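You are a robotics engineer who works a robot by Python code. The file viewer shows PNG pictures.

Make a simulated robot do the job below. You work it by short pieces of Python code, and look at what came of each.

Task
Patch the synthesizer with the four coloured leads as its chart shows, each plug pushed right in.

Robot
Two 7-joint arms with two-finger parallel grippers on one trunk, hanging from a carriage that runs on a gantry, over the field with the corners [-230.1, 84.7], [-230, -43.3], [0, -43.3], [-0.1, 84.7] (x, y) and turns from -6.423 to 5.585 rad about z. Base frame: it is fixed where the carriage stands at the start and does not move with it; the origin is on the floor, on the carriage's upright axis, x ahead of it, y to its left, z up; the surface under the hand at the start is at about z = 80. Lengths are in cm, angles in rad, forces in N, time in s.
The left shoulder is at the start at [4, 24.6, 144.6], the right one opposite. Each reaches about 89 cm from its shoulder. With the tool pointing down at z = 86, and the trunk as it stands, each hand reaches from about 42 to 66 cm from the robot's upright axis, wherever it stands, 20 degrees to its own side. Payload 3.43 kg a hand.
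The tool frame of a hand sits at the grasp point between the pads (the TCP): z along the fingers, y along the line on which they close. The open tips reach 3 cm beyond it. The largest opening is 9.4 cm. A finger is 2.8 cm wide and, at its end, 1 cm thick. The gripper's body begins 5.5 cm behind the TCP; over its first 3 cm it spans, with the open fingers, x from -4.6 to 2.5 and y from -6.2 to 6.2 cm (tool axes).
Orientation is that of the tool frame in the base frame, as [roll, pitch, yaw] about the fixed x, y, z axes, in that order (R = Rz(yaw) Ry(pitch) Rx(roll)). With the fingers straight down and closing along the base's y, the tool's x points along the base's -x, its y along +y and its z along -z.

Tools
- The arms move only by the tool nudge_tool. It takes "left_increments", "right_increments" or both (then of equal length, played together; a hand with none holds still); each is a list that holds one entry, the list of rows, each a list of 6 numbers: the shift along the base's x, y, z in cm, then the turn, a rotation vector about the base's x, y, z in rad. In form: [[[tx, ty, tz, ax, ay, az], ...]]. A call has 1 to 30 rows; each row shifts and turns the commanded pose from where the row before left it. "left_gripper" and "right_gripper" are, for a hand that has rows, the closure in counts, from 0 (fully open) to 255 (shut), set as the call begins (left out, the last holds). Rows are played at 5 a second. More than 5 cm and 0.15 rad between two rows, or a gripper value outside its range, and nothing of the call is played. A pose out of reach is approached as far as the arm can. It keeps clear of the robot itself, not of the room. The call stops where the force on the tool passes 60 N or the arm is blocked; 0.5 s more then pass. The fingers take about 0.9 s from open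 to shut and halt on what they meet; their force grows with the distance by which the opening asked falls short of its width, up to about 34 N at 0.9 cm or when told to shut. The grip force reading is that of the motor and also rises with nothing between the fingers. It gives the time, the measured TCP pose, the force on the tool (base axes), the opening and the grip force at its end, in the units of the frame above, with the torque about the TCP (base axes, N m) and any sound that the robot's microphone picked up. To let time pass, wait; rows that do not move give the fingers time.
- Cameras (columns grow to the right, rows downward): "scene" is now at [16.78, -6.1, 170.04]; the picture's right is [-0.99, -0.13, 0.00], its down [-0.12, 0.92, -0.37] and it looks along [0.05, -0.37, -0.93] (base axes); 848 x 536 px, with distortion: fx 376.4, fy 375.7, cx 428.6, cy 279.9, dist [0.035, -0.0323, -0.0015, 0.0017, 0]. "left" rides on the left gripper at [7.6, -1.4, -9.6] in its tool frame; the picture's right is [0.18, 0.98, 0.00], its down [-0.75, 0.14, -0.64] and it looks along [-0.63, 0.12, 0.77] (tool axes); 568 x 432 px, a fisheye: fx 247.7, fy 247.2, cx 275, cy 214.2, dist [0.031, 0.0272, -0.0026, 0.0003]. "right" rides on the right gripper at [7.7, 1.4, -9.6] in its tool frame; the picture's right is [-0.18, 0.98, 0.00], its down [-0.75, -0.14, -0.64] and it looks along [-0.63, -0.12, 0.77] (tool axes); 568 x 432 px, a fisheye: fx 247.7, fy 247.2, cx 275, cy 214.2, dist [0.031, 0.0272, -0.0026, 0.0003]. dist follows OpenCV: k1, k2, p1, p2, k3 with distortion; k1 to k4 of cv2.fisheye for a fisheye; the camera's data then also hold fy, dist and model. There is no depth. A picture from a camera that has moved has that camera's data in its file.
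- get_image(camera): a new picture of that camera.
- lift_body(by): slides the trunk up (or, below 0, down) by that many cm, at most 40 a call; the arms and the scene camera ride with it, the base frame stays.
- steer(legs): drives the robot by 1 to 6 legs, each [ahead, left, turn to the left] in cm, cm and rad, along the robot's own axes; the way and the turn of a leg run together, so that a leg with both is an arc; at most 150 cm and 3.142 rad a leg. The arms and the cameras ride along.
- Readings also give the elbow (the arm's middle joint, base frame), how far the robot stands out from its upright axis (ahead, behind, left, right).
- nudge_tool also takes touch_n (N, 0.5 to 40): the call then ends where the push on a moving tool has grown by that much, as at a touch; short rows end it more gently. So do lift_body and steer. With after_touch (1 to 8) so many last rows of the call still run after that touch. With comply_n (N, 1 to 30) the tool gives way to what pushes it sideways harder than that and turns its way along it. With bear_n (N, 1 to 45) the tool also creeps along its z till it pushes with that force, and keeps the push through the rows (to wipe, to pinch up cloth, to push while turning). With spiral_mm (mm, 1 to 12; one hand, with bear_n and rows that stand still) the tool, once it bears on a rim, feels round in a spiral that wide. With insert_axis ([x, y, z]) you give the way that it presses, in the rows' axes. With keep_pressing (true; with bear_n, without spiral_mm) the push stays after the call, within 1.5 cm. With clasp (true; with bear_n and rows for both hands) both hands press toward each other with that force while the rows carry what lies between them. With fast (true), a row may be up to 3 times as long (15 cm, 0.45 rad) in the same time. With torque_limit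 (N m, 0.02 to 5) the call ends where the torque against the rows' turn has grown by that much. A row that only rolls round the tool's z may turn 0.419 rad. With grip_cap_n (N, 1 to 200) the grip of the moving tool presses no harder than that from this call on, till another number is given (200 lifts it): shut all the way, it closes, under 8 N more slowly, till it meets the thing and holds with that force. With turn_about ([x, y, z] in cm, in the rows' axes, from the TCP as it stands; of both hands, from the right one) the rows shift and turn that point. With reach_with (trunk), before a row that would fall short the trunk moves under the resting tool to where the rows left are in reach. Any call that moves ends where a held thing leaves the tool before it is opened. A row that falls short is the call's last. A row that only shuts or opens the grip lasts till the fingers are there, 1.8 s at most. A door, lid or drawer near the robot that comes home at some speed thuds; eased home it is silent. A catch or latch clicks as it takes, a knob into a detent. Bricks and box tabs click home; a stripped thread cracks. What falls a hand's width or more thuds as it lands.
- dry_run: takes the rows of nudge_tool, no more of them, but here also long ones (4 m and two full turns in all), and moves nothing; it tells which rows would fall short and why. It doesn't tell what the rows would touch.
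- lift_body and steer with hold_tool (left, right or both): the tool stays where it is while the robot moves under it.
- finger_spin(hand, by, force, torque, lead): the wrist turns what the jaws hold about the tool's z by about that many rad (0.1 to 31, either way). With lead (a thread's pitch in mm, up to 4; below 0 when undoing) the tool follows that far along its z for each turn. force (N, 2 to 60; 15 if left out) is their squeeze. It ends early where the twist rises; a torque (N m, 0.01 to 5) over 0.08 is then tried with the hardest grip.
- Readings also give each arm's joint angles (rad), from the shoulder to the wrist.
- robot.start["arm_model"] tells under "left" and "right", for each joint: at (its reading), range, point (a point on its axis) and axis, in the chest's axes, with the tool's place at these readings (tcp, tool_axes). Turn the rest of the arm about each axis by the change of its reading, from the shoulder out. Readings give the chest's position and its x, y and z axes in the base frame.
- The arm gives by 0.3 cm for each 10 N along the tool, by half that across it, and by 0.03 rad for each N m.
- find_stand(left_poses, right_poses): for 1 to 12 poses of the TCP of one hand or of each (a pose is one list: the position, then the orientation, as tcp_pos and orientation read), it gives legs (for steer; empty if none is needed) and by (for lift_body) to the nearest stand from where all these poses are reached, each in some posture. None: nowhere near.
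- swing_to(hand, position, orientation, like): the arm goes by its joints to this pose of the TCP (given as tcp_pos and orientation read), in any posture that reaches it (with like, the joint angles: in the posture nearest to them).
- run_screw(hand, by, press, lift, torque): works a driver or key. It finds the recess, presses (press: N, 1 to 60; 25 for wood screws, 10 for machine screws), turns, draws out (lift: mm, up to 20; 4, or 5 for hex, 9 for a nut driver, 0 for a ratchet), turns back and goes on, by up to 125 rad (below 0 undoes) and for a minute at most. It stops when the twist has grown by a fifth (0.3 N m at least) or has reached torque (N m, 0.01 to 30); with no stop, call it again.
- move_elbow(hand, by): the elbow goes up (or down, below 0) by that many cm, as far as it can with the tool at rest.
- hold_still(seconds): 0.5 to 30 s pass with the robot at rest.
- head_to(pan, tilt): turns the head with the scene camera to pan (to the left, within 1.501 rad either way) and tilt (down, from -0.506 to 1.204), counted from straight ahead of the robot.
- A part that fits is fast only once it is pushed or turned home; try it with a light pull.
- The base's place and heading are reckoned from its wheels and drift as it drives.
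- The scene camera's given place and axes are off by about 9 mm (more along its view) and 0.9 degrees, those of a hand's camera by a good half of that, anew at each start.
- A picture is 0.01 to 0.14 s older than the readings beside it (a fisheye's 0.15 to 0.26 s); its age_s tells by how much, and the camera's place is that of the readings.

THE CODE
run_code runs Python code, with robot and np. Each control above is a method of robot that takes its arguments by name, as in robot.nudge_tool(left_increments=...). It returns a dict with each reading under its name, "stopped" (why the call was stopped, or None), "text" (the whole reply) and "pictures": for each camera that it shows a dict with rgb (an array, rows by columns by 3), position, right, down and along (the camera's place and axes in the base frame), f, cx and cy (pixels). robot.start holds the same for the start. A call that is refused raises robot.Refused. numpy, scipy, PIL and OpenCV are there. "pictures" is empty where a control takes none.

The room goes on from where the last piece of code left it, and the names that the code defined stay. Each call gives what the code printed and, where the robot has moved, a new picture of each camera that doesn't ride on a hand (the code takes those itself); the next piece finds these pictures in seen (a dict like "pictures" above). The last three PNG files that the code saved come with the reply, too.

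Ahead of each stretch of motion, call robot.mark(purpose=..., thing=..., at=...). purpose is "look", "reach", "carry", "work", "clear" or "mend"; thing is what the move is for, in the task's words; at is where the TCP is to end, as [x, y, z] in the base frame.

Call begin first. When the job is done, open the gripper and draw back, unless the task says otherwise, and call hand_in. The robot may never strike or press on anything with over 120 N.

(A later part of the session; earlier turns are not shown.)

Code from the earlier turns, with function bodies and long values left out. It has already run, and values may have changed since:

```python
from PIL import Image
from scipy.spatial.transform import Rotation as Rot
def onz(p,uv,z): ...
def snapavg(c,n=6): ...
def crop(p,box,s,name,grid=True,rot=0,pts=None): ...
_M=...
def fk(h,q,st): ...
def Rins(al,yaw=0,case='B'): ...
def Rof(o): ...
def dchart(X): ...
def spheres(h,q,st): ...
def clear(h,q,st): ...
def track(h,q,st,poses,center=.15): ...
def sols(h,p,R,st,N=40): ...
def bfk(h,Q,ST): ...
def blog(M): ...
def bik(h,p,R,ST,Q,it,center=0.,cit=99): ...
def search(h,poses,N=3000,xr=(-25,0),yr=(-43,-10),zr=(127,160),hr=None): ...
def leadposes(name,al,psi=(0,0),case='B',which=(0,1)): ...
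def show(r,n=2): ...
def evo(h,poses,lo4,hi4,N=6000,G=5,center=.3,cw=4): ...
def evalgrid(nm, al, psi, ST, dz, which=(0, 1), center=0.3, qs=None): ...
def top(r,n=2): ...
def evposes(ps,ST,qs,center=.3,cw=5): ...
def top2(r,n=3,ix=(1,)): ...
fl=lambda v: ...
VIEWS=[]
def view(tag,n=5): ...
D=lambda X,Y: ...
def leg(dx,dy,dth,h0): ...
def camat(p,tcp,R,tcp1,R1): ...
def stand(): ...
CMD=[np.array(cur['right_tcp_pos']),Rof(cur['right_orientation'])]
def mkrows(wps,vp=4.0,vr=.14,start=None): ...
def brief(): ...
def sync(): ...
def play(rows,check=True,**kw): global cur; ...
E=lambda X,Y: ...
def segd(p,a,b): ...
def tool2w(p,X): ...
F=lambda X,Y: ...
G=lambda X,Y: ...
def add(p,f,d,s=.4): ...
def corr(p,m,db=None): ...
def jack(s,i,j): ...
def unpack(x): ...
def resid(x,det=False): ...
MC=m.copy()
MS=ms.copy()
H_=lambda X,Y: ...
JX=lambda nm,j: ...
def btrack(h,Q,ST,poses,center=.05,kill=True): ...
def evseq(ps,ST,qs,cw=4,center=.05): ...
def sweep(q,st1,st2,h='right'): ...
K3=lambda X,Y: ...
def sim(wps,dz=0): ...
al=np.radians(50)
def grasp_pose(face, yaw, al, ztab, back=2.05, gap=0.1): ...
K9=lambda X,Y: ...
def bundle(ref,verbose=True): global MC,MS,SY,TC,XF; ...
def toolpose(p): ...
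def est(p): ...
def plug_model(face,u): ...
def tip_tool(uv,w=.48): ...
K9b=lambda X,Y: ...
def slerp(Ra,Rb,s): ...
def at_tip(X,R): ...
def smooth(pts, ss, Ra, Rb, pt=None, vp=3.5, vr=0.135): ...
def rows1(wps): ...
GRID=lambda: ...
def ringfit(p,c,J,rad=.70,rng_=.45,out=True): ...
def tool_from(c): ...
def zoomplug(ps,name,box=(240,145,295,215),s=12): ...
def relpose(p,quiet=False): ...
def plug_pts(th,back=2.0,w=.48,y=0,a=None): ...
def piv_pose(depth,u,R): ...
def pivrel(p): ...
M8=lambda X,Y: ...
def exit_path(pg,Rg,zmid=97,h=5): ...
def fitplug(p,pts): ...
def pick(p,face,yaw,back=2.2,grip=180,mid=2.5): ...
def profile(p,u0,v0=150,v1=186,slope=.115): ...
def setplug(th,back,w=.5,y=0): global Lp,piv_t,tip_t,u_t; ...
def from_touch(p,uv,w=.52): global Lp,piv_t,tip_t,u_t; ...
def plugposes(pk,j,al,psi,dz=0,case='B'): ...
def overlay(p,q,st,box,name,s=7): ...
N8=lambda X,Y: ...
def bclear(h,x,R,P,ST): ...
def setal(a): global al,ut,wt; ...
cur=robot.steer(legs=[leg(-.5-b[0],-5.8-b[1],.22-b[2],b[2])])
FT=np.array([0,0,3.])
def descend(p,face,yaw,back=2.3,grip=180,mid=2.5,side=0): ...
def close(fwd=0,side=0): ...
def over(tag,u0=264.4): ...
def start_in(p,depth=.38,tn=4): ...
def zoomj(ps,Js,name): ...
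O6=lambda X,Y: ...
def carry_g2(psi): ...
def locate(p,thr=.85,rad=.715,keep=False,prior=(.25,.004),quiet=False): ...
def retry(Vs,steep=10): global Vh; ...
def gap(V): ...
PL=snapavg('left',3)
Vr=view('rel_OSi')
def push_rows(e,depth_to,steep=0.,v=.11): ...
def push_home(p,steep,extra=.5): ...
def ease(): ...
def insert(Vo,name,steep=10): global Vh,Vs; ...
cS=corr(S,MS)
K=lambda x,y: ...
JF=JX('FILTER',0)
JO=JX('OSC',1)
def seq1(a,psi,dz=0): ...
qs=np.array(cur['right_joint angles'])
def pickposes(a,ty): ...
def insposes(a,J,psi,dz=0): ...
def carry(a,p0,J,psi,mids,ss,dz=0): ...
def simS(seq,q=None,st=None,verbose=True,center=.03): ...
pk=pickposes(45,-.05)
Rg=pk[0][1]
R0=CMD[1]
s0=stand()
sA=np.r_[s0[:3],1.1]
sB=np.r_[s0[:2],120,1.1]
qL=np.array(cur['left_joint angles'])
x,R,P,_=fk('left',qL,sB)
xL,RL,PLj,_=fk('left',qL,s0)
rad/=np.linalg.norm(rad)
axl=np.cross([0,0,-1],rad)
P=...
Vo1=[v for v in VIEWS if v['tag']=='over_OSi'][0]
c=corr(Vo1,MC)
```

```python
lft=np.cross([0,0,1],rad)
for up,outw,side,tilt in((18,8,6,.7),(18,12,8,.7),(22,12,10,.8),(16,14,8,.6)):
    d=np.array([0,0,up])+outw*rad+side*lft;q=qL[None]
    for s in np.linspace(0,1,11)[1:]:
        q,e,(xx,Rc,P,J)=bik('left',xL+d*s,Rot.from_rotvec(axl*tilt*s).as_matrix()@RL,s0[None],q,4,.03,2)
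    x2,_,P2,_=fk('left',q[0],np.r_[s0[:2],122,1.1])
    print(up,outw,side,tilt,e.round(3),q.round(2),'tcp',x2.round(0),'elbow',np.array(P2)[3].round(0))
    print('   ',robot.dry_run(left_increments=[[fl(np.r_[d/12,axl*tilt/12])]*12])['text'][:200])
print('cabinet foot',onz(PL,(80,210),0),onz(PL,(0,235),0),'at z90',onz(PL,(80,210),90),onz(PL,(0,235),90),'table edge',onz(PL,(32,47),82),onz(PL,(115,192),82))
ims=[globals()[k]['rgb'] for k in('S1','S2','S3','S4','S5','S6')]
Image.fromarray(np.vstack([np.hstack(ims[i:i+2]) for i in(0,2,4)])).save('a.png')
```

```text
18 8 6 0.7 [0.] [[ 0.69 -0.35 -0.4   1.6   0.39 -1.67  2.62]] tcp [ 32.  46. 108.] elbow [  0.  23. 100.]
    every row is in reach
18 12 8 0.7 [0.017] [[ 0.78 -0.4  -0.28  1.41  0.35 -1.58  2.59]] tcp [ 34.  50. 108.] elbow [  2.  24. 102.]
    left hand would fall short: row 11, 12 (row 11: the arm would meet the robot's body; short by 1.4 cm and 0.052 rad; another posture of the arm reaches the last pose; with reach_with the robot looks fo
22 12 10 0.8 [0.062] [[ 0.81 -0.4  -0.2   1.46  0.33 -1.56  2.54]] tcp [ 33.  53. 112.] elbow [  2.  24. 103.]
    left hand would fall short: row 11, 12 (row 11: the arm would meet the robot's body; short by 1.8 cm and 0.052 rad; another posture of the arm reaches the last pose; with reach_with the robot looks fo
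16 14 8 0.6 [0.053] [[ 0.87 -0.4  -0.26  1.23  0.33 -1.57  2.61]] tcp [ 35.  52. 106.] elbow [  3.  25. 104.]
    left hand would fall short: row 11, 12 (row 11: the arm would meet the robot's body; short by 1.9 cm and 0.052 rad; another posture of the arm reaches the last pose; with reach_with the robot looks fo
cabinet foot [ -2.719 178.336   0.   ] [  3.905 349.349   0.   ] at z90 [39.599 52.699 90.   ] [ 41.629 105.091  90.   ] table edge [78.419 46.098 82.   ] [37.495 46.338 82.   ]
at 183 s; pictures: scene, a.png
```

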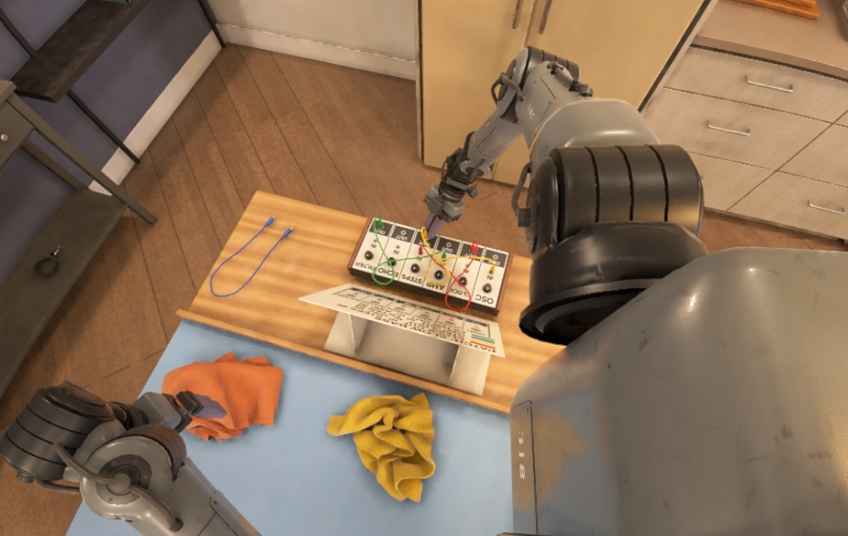

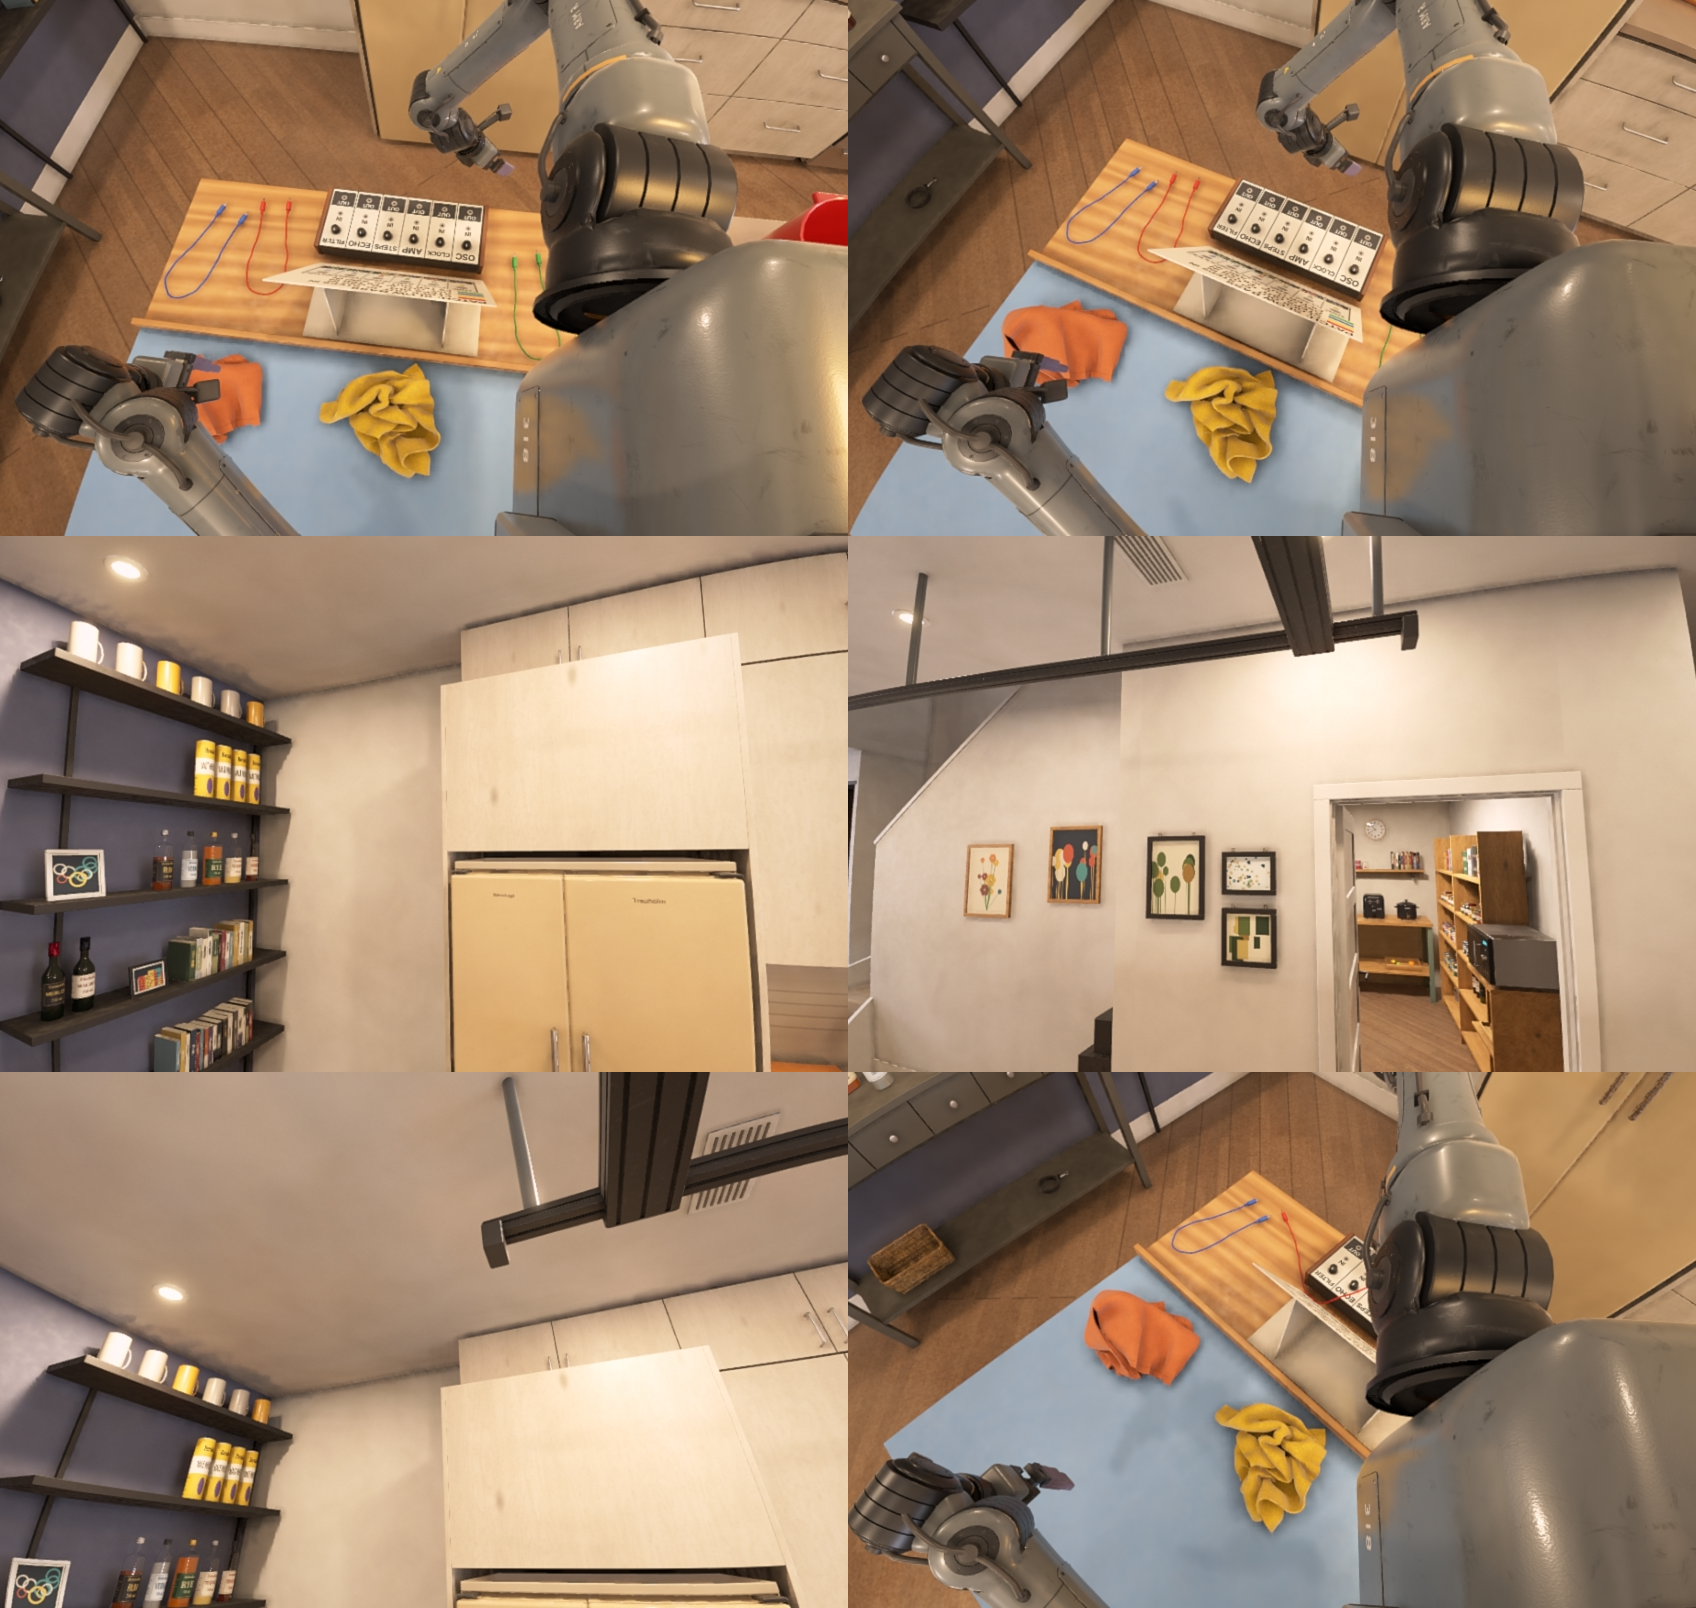

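```python
c=corr(Vo1,MC)
for X,Y in[(116,103),(200,114),(270,112)]:
    a=onz(c,(567-X/2,431-Y/2),120)-c['position']
    print([ (c['position']+a*(y-c['position'][1])/a[1]).round(0).tolist() for y in(-16,-6,4)])
robot.mark(purpose='work',thing='second yellow plug in STEPS OUT',at=fl(CMD[0]+[0,0,.14]))
play([[0,0,.14,0,0,0],[0]*6,[0]*6],check=False);print(cur['right_mean force'])
Vh=view('pull');gap(Vh)
robot.mark(purpose='clear',thing='second yellow plug in STEPS OUT',at=fl(CMD[0]))
play([[0]*6],right_gripper=165,check=False)
Vr=view('rel_STo');gap(Vr);profile(Vr,264.4,168,182)
crop(Vr,(130,90,430,300),4,'a.png',rot=2,grid=False)
```

```text
[[-7.0, -16.0, 125.0], [-10.0, -6.0, 132.0], [-12.0, 4.0, 138.0]]
[[1.0, -16.0, 124.0], [1.0, -6.0, 130.0], [0.0, 4.0, 136.0]]
[[8.0, -16.0, 124.0], [9.0, -6.0, 130.0], [10.0, 4.0, 137.0]]
t 183.8 tcp [31.08, -62.07, 89.13] rpy [-3.137, 0.572, -2.117] F [4.1, 0.2, -7.4] T [-0.14, -0.12, -0.04] open 1.07 grip 33.8 
 q [-0.098, 1.227, -1.197, 0.953, 0.136, 0.705, 0.764] elb [15.12, -59.1, 137.66] chest [-0.85, -5.95, 151.93] base [-0.82, -6.09, 0.222] stop None
  >> right joints allow a turn about the tool's z of: [3.84, -4.712]
[3.77, -0.19, -6.45]
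rings [('AMo', 0.99), ('ECo', 0.96)] rms 0.05 shift [ 0.174  0.002 -0.004]
pitch 32.7 rear 0.71 -0.04 1.76 front -1.64 0.25 edge v if flush [266.4 175.1]
t 185.1 tcp [30.93, -62.1, 89.05] rpy [-3.133, 0.574, -2.117] F [-0.5, -0.2, 0.7] T [0.01, 0.0, -0.03] open 3.33 grip 0.0 
 q [-0.105, 1.225, -1.192, 0.953, 0.143, 0.705, 0.766] elb [14.88, -59.65, 137.94] chest [-0.87, -5.97, 151.94] base [-0.82, -6.08, 0.222] stop None
  >> right joints allow a turn about the tool's z of: [3.84, -4.712]
Traceback (most recent call last):
  File "code103", line 10, in <module>
    Vr=view('rel_STo');gap(Vr);profile(Vr,264.4,168,182)
                       ~~~^^^^
  File "code85", line 8, in gap
    c=locate(V,quiet=True);t,R=tool_from(c);h=R[:,2].copy();h[2]=0;h/=np.linalg.norm(h);s=R[:,1]
  File "code73", line 19, in locate
    if best is None:raise RuntimeError('no rings')
                    ^^^^^^^^^^^^^^^^^^^^^^^^^^^^^^
RuntimeError: no rings
at 185 s; pictures: scene
```

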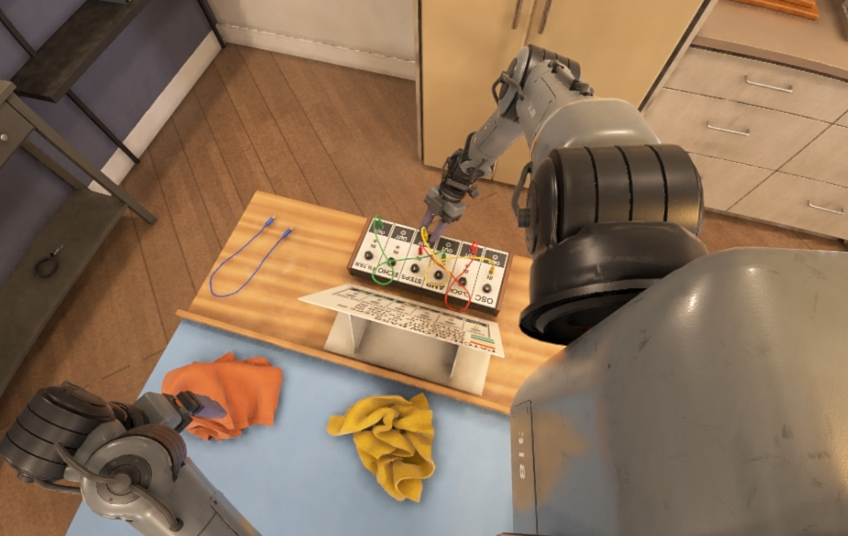

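```python
crop(Vr,(130,90,430,300),4,'a.png',rot=2,grid=False)
setal(45);pk=pickposes(45,-.05);Rg=pk[0][1];R0=CMD[1];s0=stand();sA=np.r_[s0[:3],1.1];sB=np.r_[s0[:2],122,1.1]
c0,out,_=exit_path(pk[1][0],Rg);Rp=slerp(R0,Rg,.75)
wps=smooth([c0,out,[35,-66,94],[46,-65,99.5],[58,-58,101]],[0,0,.15,.55,1],R0,Rp,FT)
print(len(wps),np.array([p+R@FT for p,R in wps]).round(1).tolist())
o=simS(wps,verbose=False);print(min(v[1] for v in o),np.min([v[2] for v in o],0))
Pp=wps[-1][0]
simS([(Pp,Rp),(Pp,Rp,sA),(Pp,Rp,sB),pk[0],pk[1][:2]]+carry(45,pk[1],JF,1.8,[[70,-56,86],[62,-56,91],[53,-55.5,92]],[.1,.5,.9])+insposes(45,JF,1.8),q=o[-1][4])
rr=rows1(wps);n=len(rr);wgt=np.diff((1-np.cos(np.linspace(0,np.pi,n+1)))/2)
dL=np.r_[np.array([0,0,16])+8*rad+5*lft,axl*.62];rl=[fl(dL*w_) for w_ in wgt]
print(robot.dry_run(right_increments=[rr],left_increments=[rl])['text'])
```

```text
11 [[30.2, -63.3, 88.7], [31.3, -64.9, 91.0], [34.2, -65.9, 93.4], [36.9, -66.0, 95.3], [40.0, -65.7, 97.1], [43.2, -65.4, 98.6], [46.3, -65.0, 99.6], [49.2, -64.0, 100.1], [52.2, -62.4, 100.6], [55.1, -60.4, 100.9], [58.0, -58.0, 101.0]]
0.21753274629157837 [18.038 11.044 17.221]
   [ 58. -57. 104.] [ -0.87  -5.97 151.94   0.22] err 0.0 margin 0.22 clear [18.  19.9 17.2] sv 0.26 q [ 0.89  0.92 -1.13  0.86 -1.25 -0.66  0.22] elbow [ 32. -50. 139.]
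   [ 58. -57. 104.] [ -0.87  -5.97 151.94   1.1 ] err 0.0 margin 0.22 clear [18.  19.9 17.9] sv 0.28 q [-0.12  1.64 -1.88  1.35  0.01  0.1   1.3 ] elbow [ 53. -30. 151.]
   [ 58. -57. 104.] [ -0.87  -5.97 122.     1.1 ] err 0.0 margin 0.22 clear [ 9.  19.9 23.3] sv 0.38 q [-0.22  2.35 -1.98  1.75  0.17  0.4   1.13] elbow [ 48. -22. 143.]
   [ 73. -52.  88.] [ -0.87  -5.97 122.     1.1 ] err 0.0 margin 0.26 clear [ 9.  12.8 23.2] sv 0.23 q [-0.79  1.91 -0.99  1.21 -0.57  0.35  1.09] elbow [ 55. -22. 127.]
   [ 73. -52.  83.] [ -0.87  -5.97 122.     1.1 ] err 0.0 margin 0.2 clear [ 7.7  7.8 23.6] sv 0.11 q [-0.95  1.75 -0.66  1.05 -0.73  0.27  0.96] elbow [ 55. -25. 122.]
   [ 70. -52.  89.] [ -0.87  -5.97 122.     1.1 ] err 0.0 margin 0.35 clear [ 9.  10.  23.7] sv 0.21 q [-0.67  1.99 -1.24  1.38 -0.32  0.35  0.99] elbow [ 55. -21. 130.]
   [ 62. -54.  95.] [ -0.87  -5.97 122.     1.1 ] err 0.0 margin 0.49 clear [ 9.  14.2 23.9] sv 0.36 q [-0.51  2.07 -1.77  1.43  0.37  0.71  0.33] elbow [ 53. -22. 134.]
   [ 55. -55.  97.] [ -0.87  -5.97 122.     1.1 ] err 0.0 margin 0.51 clear [ 9.  16.7 25.8] sv 0.2 q [-0.6   1.91 -1.88  1.26  0.71  1.09 -0.27] elbow [ 54. -25. 130.]
   [ 48. -55.  95.] [ -0.87  -5.97 122.     1.1 ] err 0.0 margin 0.26 clear [ 9.  13.9 25.9] sv 0.21 q [-0.89  1.9  -1.71  1.43  0.68  0.99 -0.57] elbow [ 55. -23. 127.]
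   [ 48. -55.  90.] [ -0.87  -5.97 122.     1.1 ] err 0.0 margin 0.22 clear [ 9.   9.6 25.9] sv 0.26 q [-0.93  1.83 -1.55  1.38  0.53  0.98 -0.6 ] elbow [ 55. -25. 125.]
   [ 47. -55.  89.] [ -0.87  -5.97 122.     1.1 ] err 0.0 margin 0.28 clear [ 9.   8.6 26. ] sv 0.26 q [-0.83  1.83 -1.7   1.46  0.66  0.78 -0.58] elbow [ 55. -25. 126.]
every row is in reach
at 185 s; pictures: scene, a.png
```

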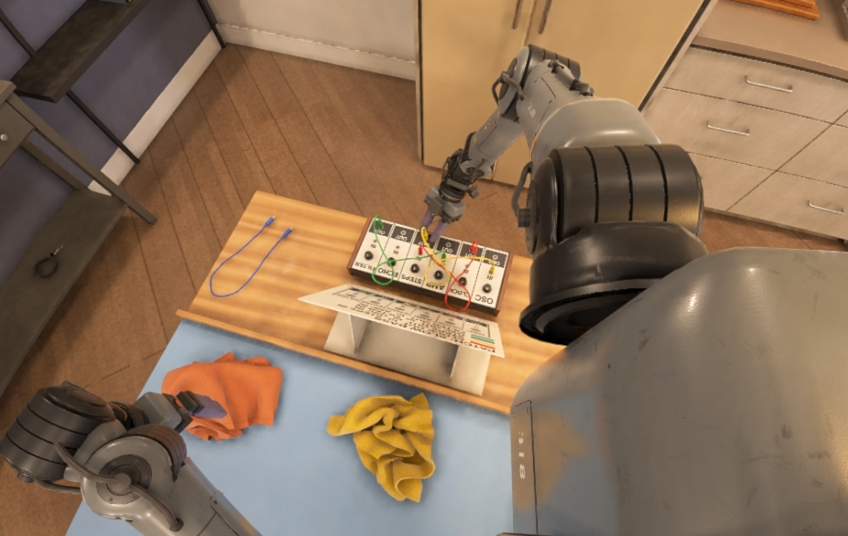

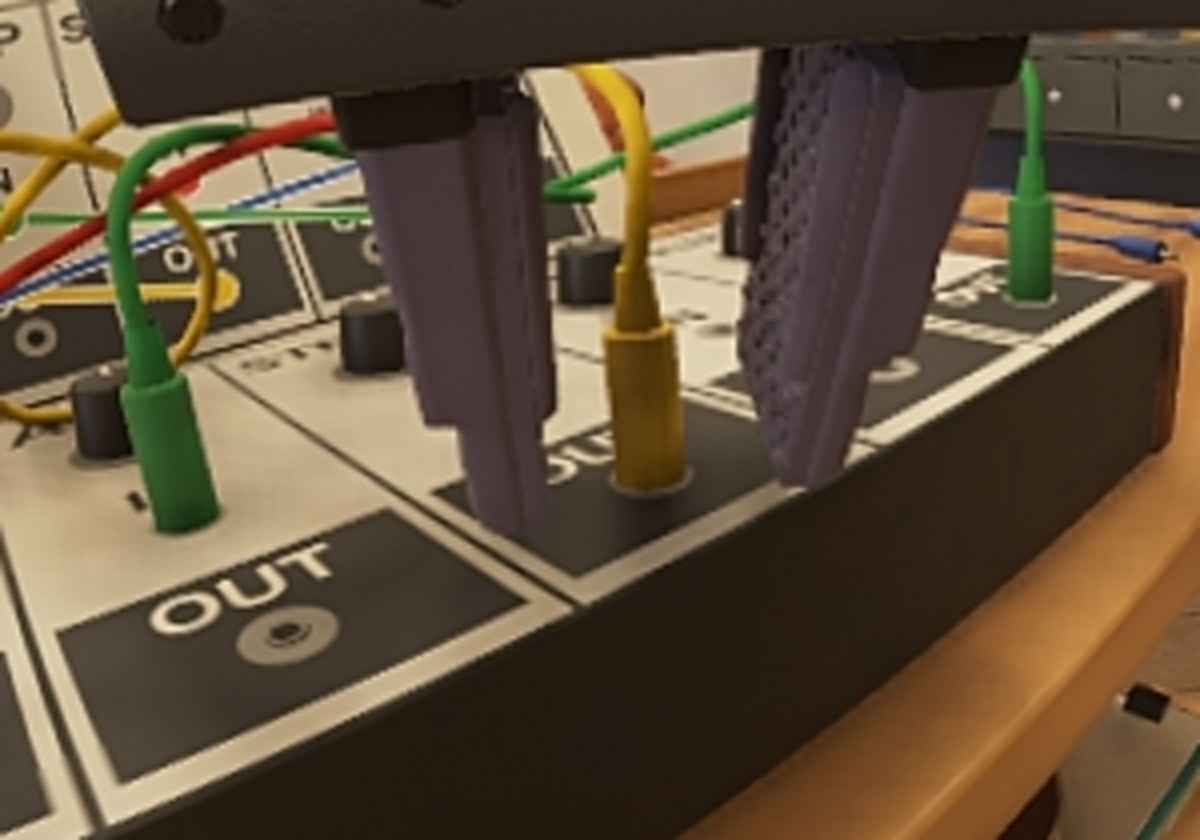

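```python
wps=smooth([c0,out,[34,-67,94],[46,-65.5,99.5],[58,-58,101]],[0,0,.15,.55,1],R0,Rp,FT)
rr=rows1(wps);n=len(rr);wgt=np.diff((1-np.cos(np.linspace(0,np.pi,n+1)))/2);rl=[fl(dL*w_) for w_ in wgt]
t=robot.dry_run(right_increments=[rr],left_increments=[rl])['text'];assert 'every row' in t,t
robot.mark(purpose='reach',thing='near blue plug',at=fl(pk[1][0]))
play(rr,check=False,left_increments=[rl])
assert not cur['stopped']
print(cur['left_tcp_pos'],cur['left_elbow'])
cur=robot.steer(legs=[[0,0,1.1-cur['robot x, y, heading'][2]]],hold_tool='right');sync();brief()
print(cur['left_tcp_pos'],cur['left_elbow'])
Vb=view('standB');crop(Vb,(0,0,568,432),2,'a.png')
PL=snapavg('left',3);Image.fromarray(PL['rgb']).resize((1136,864)).save('b.png')
```

```text
t 188.0 tcp [57.87, -56.67, 103.52] rpy [-3.077, -0.445, -1.765] F [-0.8, -0.3, -0.1] T [0.0, 0.01, -0.01] open 3.33 grip 0.1 
 q [0.874, 0.918, -1.103, 0.852, -1.248, -0.672, 0.209] elb [31.94, -49.79, 138.27] chest [-0.87, -5.97, 151.97] base [-0.83, -6.09, 0.222] stop None
  >> left joints allow a turn about the tool's z of: [0.349, -1.047]
  >> right joints allow a turn about the tool's z of: [6.283, -3.84]
[59.91, 1.05, 136.09] [22.33, 11.6, 129.83]
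t 195.5 tcp [57.65, -56.76, 103.45] rpy [-3.072, -0.448, -1.772] F [-0.8, -0.1, 0.4] T [0.0, 0.02, 0.0] open 3.33 grip 0.1 
 q [-0.201, 1.632, -1.792, 1.342, 0.009, 0.101, 1.307] elb [52.66, -30.28, 150.94] chest [-0.87, -5.98, 151.97] base [-0.93, -5.89, 1.1] stop None
[32.73, 45.11, 136.05] [0.46, 23.36, 129.93]
at 195 s; pictures: scene, a.png, b.png
```

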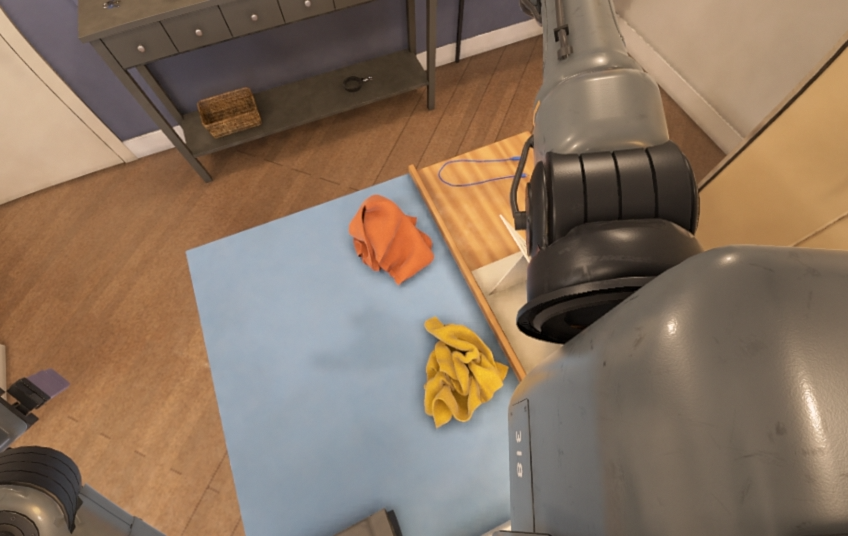

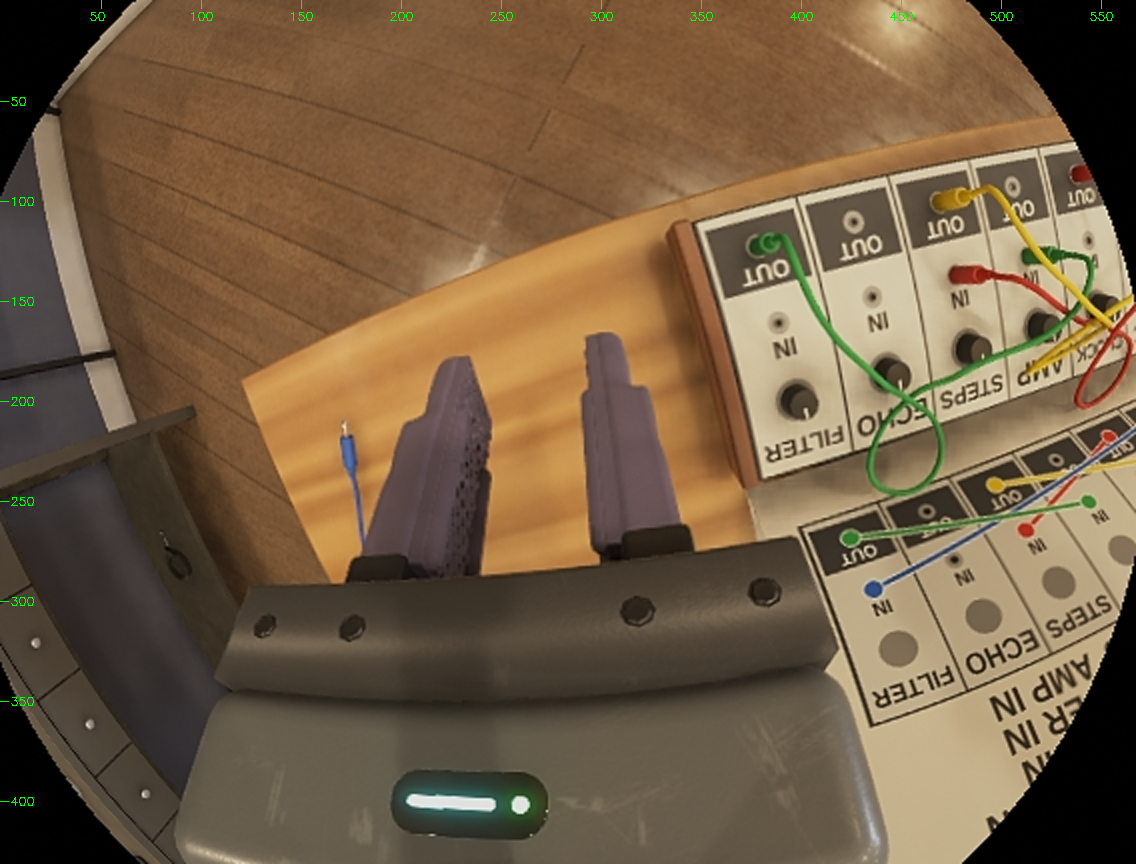

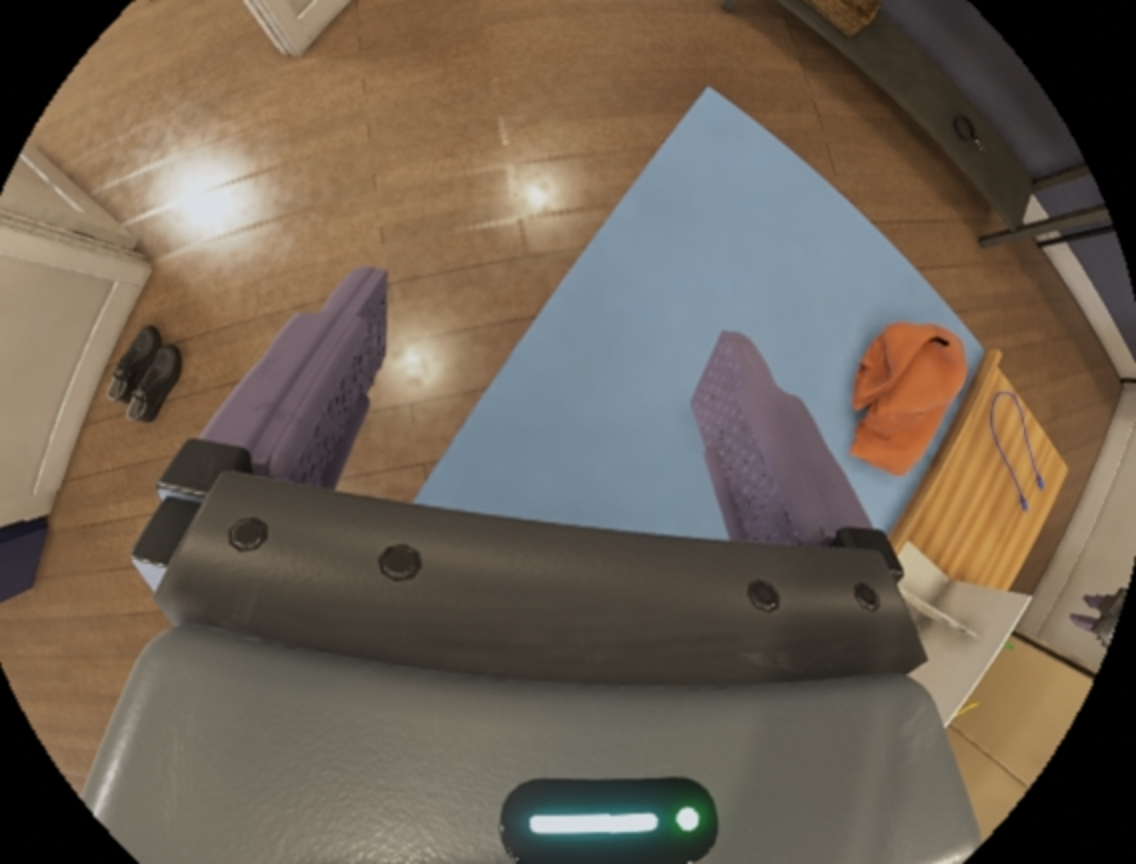

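```python
cS2=corr(seen['scene'],MS);c=corr(Vo1,MC)
for z in(84,85,86,87,88):print(z,onz(cS2,(388,510),z).round(1),onz(c,(567-255/2,431-467/2),z).round(1))
c=locate(Vb)
sB=np.r_[stand()[:2],121,stand()[3]]
o=simS([(CMD[0],CMD[1],sB),pk[0],pk[1][:2]])
assert min(v[2].min() for v in o)>5
```

```text
84 [ 5.2 18.1 84. ] [ 4.7 29.6 84. ]
85 [ 5.3 18.  85. ] [ 4.5 18.1 85. ]
86 [ 5.4 17.8 86. ] [ 4.3  6.6 86. ]
87 [ 5.5 17.7 87. ] [ 4.1 -4.9 87. ]
88 [ 5.5 17.6 88. ] [  3.9 -16.4  88. ]
rings [('AMo', 0.98), ('ECi', 0.98), ('ECo', 0.99), ('FIi', 0.97)] rms 0.1 shift [0.008 0.059 0.013]
   [ 58. -57. 103.] [ -0.87  -5.98 121.     1.1 ] err 0.0 margin 0.22 clear [ 8.5 19.5 23.2] sv 0.39 q [-0.29  2.35 -1.99  1.76  0.25  0.41  1.16] elbow [ 48. -21. 142.]
   [ 73. -52.  88.] [ -0.87  -5.98 121.     1.1 ] err 0.0 margin 0.26 clear [ 8.5 12.8 23.1] sv 0.26 q [-0.87  1.96 -1.01  1.24 -0.47  0.39  1.16] elbow [ 56. -20. 126.]
   [ 73. -52.  83.] [ -0.87  -5.98 121.     1.1 ] err 0.0 margin 0.11 clear [ 8.1  7.8 23.4] sv 0.15 q [-1.04  1.83 -0.72  1.11 -0.6   0.34  1.08] elbow [ 56. -23. 122.]
at 195 s; pictures: none, as the robot has not moved
```

```python
cur=robot.lift_body(by=-31,hold_tool='right');sync();brief();print(cur['left_tcp_pos'],cur['left_elbow'],cur['left_wrist_force'])
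pk=pickposes(45,-.1);pg,Rg=pk[1][:2]
c0=CMD[0]+CMD[1]@FT;c1=pg+Rg@FT+[0,0,5]
wps=smooth([c0,(c0+c1)/2+[2,0,1.5],c1],[0,.6,1],CMD[1],Rg,FT)
o=simS(wps+[(pg,Rg)]+carry(45,pk[1],JF,1.8,[[70,-56,86],[62,-56,91],[53,-55.5,92]],[.1,.5,.9])+insposes(45,JF,1.8))
for ty in(-.28,-.2,-.1):
    p2=pickposes(45,ty);print(ty,robot.dry_run(right_increments=[rows1(wps+[(p2[1][0]-[0,0,.5],p2[1][1])])])['text'][:200])
```

```text
t 200.5 tcp [57.64, -56.84, 103.39] rpy [-3.071, -0.448, -1.772] F [-0.7, 0.4, -0.1] T [-0.01, 0.03, 0.01] open 3.33 grip 0.1 
 q [-0.288, 2.346, -1.984, 1.754, 0.239, 0.403, 1.161] elb [48.34, -21.38, 142.42] chest [-0.84, -6.17, 121.08] base [-0.93, -5.89, 1.1] stop None
[32.64, 45.15, 105.12] [0.32, 23.11, 99.22] [0.1, -0.1, -1.2]
   [ 61. -56. 102.] [ -0.84  -6.17 121.08   1.1 ] err 0.0 margin 0.24 clear [ 8.3 19.3 23.1] sv 0.45 q [-0.37  2.31 -1.86  1.71  0.15  0.4   1.21] elbow [ 50. -20. 141.]
   [ 64. -55. 100.] [ -0.84  -6.17 121.08   1.1 ] err 0.0 margin 0.28 clear [ 8.3 18.6 23. ] sv 0.45 q [-0.44  2.27 -1.73  1.65  0.06  0.4   1.24] elbow [ 51. -20. 139.]
   [ 66. -55.  99.] [ -0.84  -6.17 121.08   1.1 ] err 0.0 margin 0.32 clear [ 8.3 18.3 22.9] sv 0.45 q [-0.52  2.22 -1.61  1.58 -0.03  0.41  1.26] elbow [ 53. -19. 137.]
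   [ 68. -54.  97.] [ -0.84  -6.17 121.08   1.1 ] err 0.0 margin 0.37 clear [ 8.3 18.2 22.9] sv 0.43 q [-0.6   2.17 -1.49  1.51 -0.13  0.42  1.27] elbow [ 54. -19. 135.]
   [ 70. -53.  94.] [ -0.84  -6.17 121.08   1.1 ] err 0.0 margin 0.43 clear [ 8.3 18.1 22.9] sv 0.38 q [-0.68  2.11 -1.35  1.42 -0.23  0.43  1.27] elbow [ 55. -19. 132.]
   [ 72. -52.  91.] [ -0.84  -6.17 121.08   1.1 ] err 0.0 margin 0.37 clear [ 8.3 16.2 22.9] sv 0.32 q [-0.79  2.04 -1.18  1.33 -0.34  0.44  1.25] elbow [ 55. -20. 129.]
   [ 73. -52.  88.] [ -0.84  -6.17 121.08   1.1 ] err 0.0 margin 0.23 clear [ 8.3 12.8 23. ] sv 0.24 q [-0.93  1.96 -0.97  1.21 -0.47  0.45  1.2 ] elbow [ 56. -20. 126.]
   [ 73. -52.  83.] [ -0.84  -6.17 121.08   1.1 ] err 0.0 margin 0.01 clear [ 8.   7.8 23.2] sv 0.14 q [-1.14  1.83 -0.64  1.07 -0.61  0.4   1.12] elbow [ 56. -22. 122.]
   [ 70. -52.  89.] [ -0.84  -6.17 121.08   1.1 ] err 0.0 margin 0.25 clear [ 8.3 10.  23.5] sv 0.21 q [-0.72  2.01 -1.22  1.37 -0.31  0.41  1.04] elbow [ 55. -21. 129.]
   [ 62. -54.  95.] [ -0.84  -6.17 121.08   1.1 ] err 0.0 margin 0.47 clear [ 8.3 14.6 23.8] sv 0.36 q [-0.53  2.09 -1.76  1.44  0.37  0.74  0.36] elbow [ 53. -22. 134.]
   [ 55. -55.  97.] [ -0.84  -6.17 121.08   1.1 ] err 0.0 margin 0.49 clear [ 8.3 16.7 25.7] sv 0.22 q [-0.62  1.94 -1.88  1.28  0.72  1.1  -0.27] elbow [ 54. -25. 129.]
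   [ 48. -55.  95.] [ -0.84  -6.17 121.08   1.1 ] err 0.0 margin 0.25 clear [ 8.3 13.9 25.9] sv 0.22 q [-0.91  1.92 -1.71  1.45  0.7   1.   -0.57] elbow [ 55. -23. 127.]
   [ 48. -55.  90.] [ -0.84  -6.17 121.08   1.1 ] err 0.0 margin 0.21 clear [ 8.3  9.6 25.9] sv 0.26 q [-0.94  1.86 -1.56  1.4   0.56  0.98 -0.59] elbow [ 55. -24. 125.]
   [ 47. -55.  89.] [ -0.84  -6.17 121.08   1.1 ] err 0.0 margin 0.27 clear [ 8.3  8.6 26. ] sv 0.27 q [-0.84  1.85 -1.7   1.48  0.68  0.78 -0.58] elbow [ 55. -25. 126.]
-0.28 every row is in reach
-0.2 every row is in reach
-0.1 every row is in reach
at 201 s; pictures: scene
```

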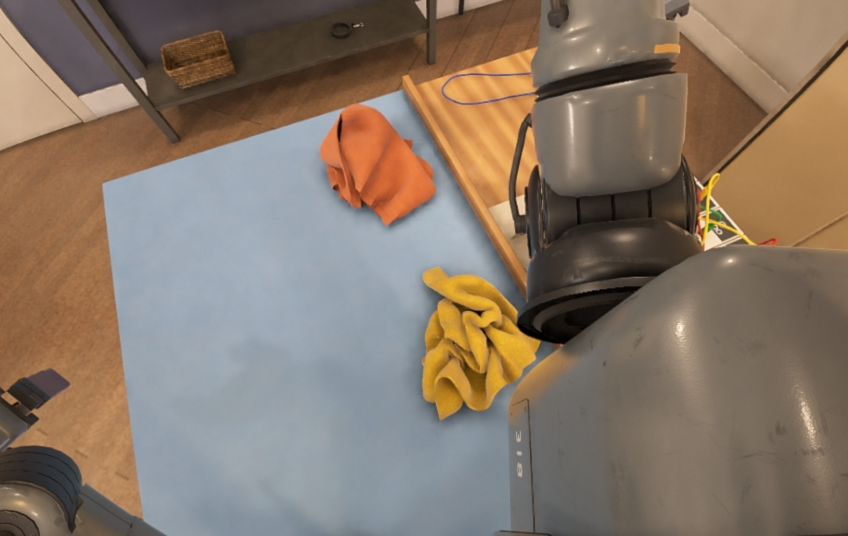

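```python
for a in(42,45):
  for ty in(-.28,-.15,-.05):
    for dz in(0,-3):
        p2=pickposes(a,ty);pg,Rg=p2[1][:2];c1=pg+Rg@FT+[0,0,5-dz]
        w_=smooth([c0,(c0+c1)/2+[2,0,1.5],c1],[0,.6,1],CMD[1],Rg,FT)
        o=simS(w_,verbose=False);o2=simS([(pg,Rg)],q=o[-1][4],st=stand()+[0,0,dz,0],verbose=False)[-1]
        print(a,ty,dz,'err',round(o2[0],3),'margin',round(o2[1],2),o2[2].round(1),'sv',round(o2[3],2),o2[4].round(2),o2[5].round(0))
```

```text
42 -0.28 0 err 0.231 margin 0.0 [ 8.3  8.9 22.1] sv 0.11 [-1.15  1.81 -0.53  0.93 -0.59  0.63  1.21] [ 56. -23. 121.]
42 -0.28 -3 err 0.0 margin 0.02 [ 7.2  8.3 21.8] sv 0.16 [-1.13  1.88 -0.8   1.02 -0.46  0.66  1.31] [ 56. -21. 120.]
42 -0.15 0 err 0.0 margin 0.04 [ 8.   8.3 22.9] sv 0.14 [-1.11  1.82 -0.69  1.04 -0.56  0.48  1.15] [ 56. -23. 122.]
42 -0.15 -3 err 0.0 margin 0.16 [ 7.2  8.3 22.6] sv 0.21 [-0.99  1.91 -0.91  1.13 -0.44  0.51  1.24] [ 56. -21. 121.]
42 -0.05 0 err 0.0 margin 0.18 [ 8.3  8.3 23.3] sv 0.18 [-0.97  1.84 -0.82  1.13 -0.52  0.37  1.1 ] [ 56. -23. 123.]
42 -0.05 -3 err 0.0 margin 0.25 [ 7.2  8.3 23.1] sv 0.24 [-0.91  1.93 -0.98  1.21 -0.41  0.4   1.18] [ 56. -21. 123.]
45 -0.28 0 err 0.338 margin 0.0 [ 8.3  9.3 22.3] sv 0.12 [-1.15  1.83 -0.47  0.92 -0.66  0.62  1.2 ] [ 56. -22. 122.]
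45 -0.28 -3 err 0.104 margin 0.0 [ 7.2  7.9 21.8] sv 0.15 [-1.15  1.89 -0.7   1.   -0.54  0.66  1.28] [ 56. -21. 119.]
45 -0.15 0 err 0.08 margin 0.0 [ 8.1  7.8 23. ] sv 0.12 [-1.15  1.82 -0.57  1.02 -0.65  0.45  1.12] [ 56. -23. 121.]
45 -0.15 -3 err 0.0 margin 0.08 [ 7.2  7.8 22.7] sv 0.2 [-1.08  1.92 -0.83  1.12 -0.5   0.5   1.23] [ 56. -21. 121.]
45 -0.05 0 err 0.0 margin 0.09 [ 8.2  7.8 23.3] sv 0.16 [-1.06  1.84 -0.71  1.12 -0.59  0.34  1.1 ] [ 56. -23. 122.]
45 -0.05 -3 err 0.0 margin 0.17 [ 7.2  7.8 23.1] sv 0.23 [-0.98  1.93 -0.91  1.21 -0.47  0.38  1.18] [ 56. -21. 122.]
at 201 s; pictures: none, as the robot has not moved
```

```python
pk=pickposes(45,-.15);pg,Rg=pk[1][:2];c1=pg+Rg@FT+[0,0,5.5]
wps=smooth([c0,(c0+c1)/2+[2,0,1.5],c1],[0,.6,1],CMD[1],Rg,FT)
robot.mark(purpose='reach',thing='near blue plug',at=fl(pg))
play(rows1(wps)+[[0]*6])
Vp=view('pre_b1');crop(Vp,(0,0,568,432),2,'a.png');crop(Vp,(200,130,340,270),9,'c.png')
```

```text
t 202.6 tcp [73.56, -51.86, 88.73] rpy [3.141, -0.78, -1.724] F [-0.2, -0.2, -0.1] T [-0.04, 0.01, -0.01] open 3.33 grip 0.0 
 q [-0.937, 1.946, -0.969, 1.159, -0.485, 0.515, 1.216] elb [55.82, -20.52, 125.45] chest [-0.82, -6.02, 121.03] base [-0.93, -5.9, 1.1] stop None
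  >> right joints allow a turn about the tool's z of: [2.269, -4.363]
at 203 s; pictures: scene, a.png, c.png
```

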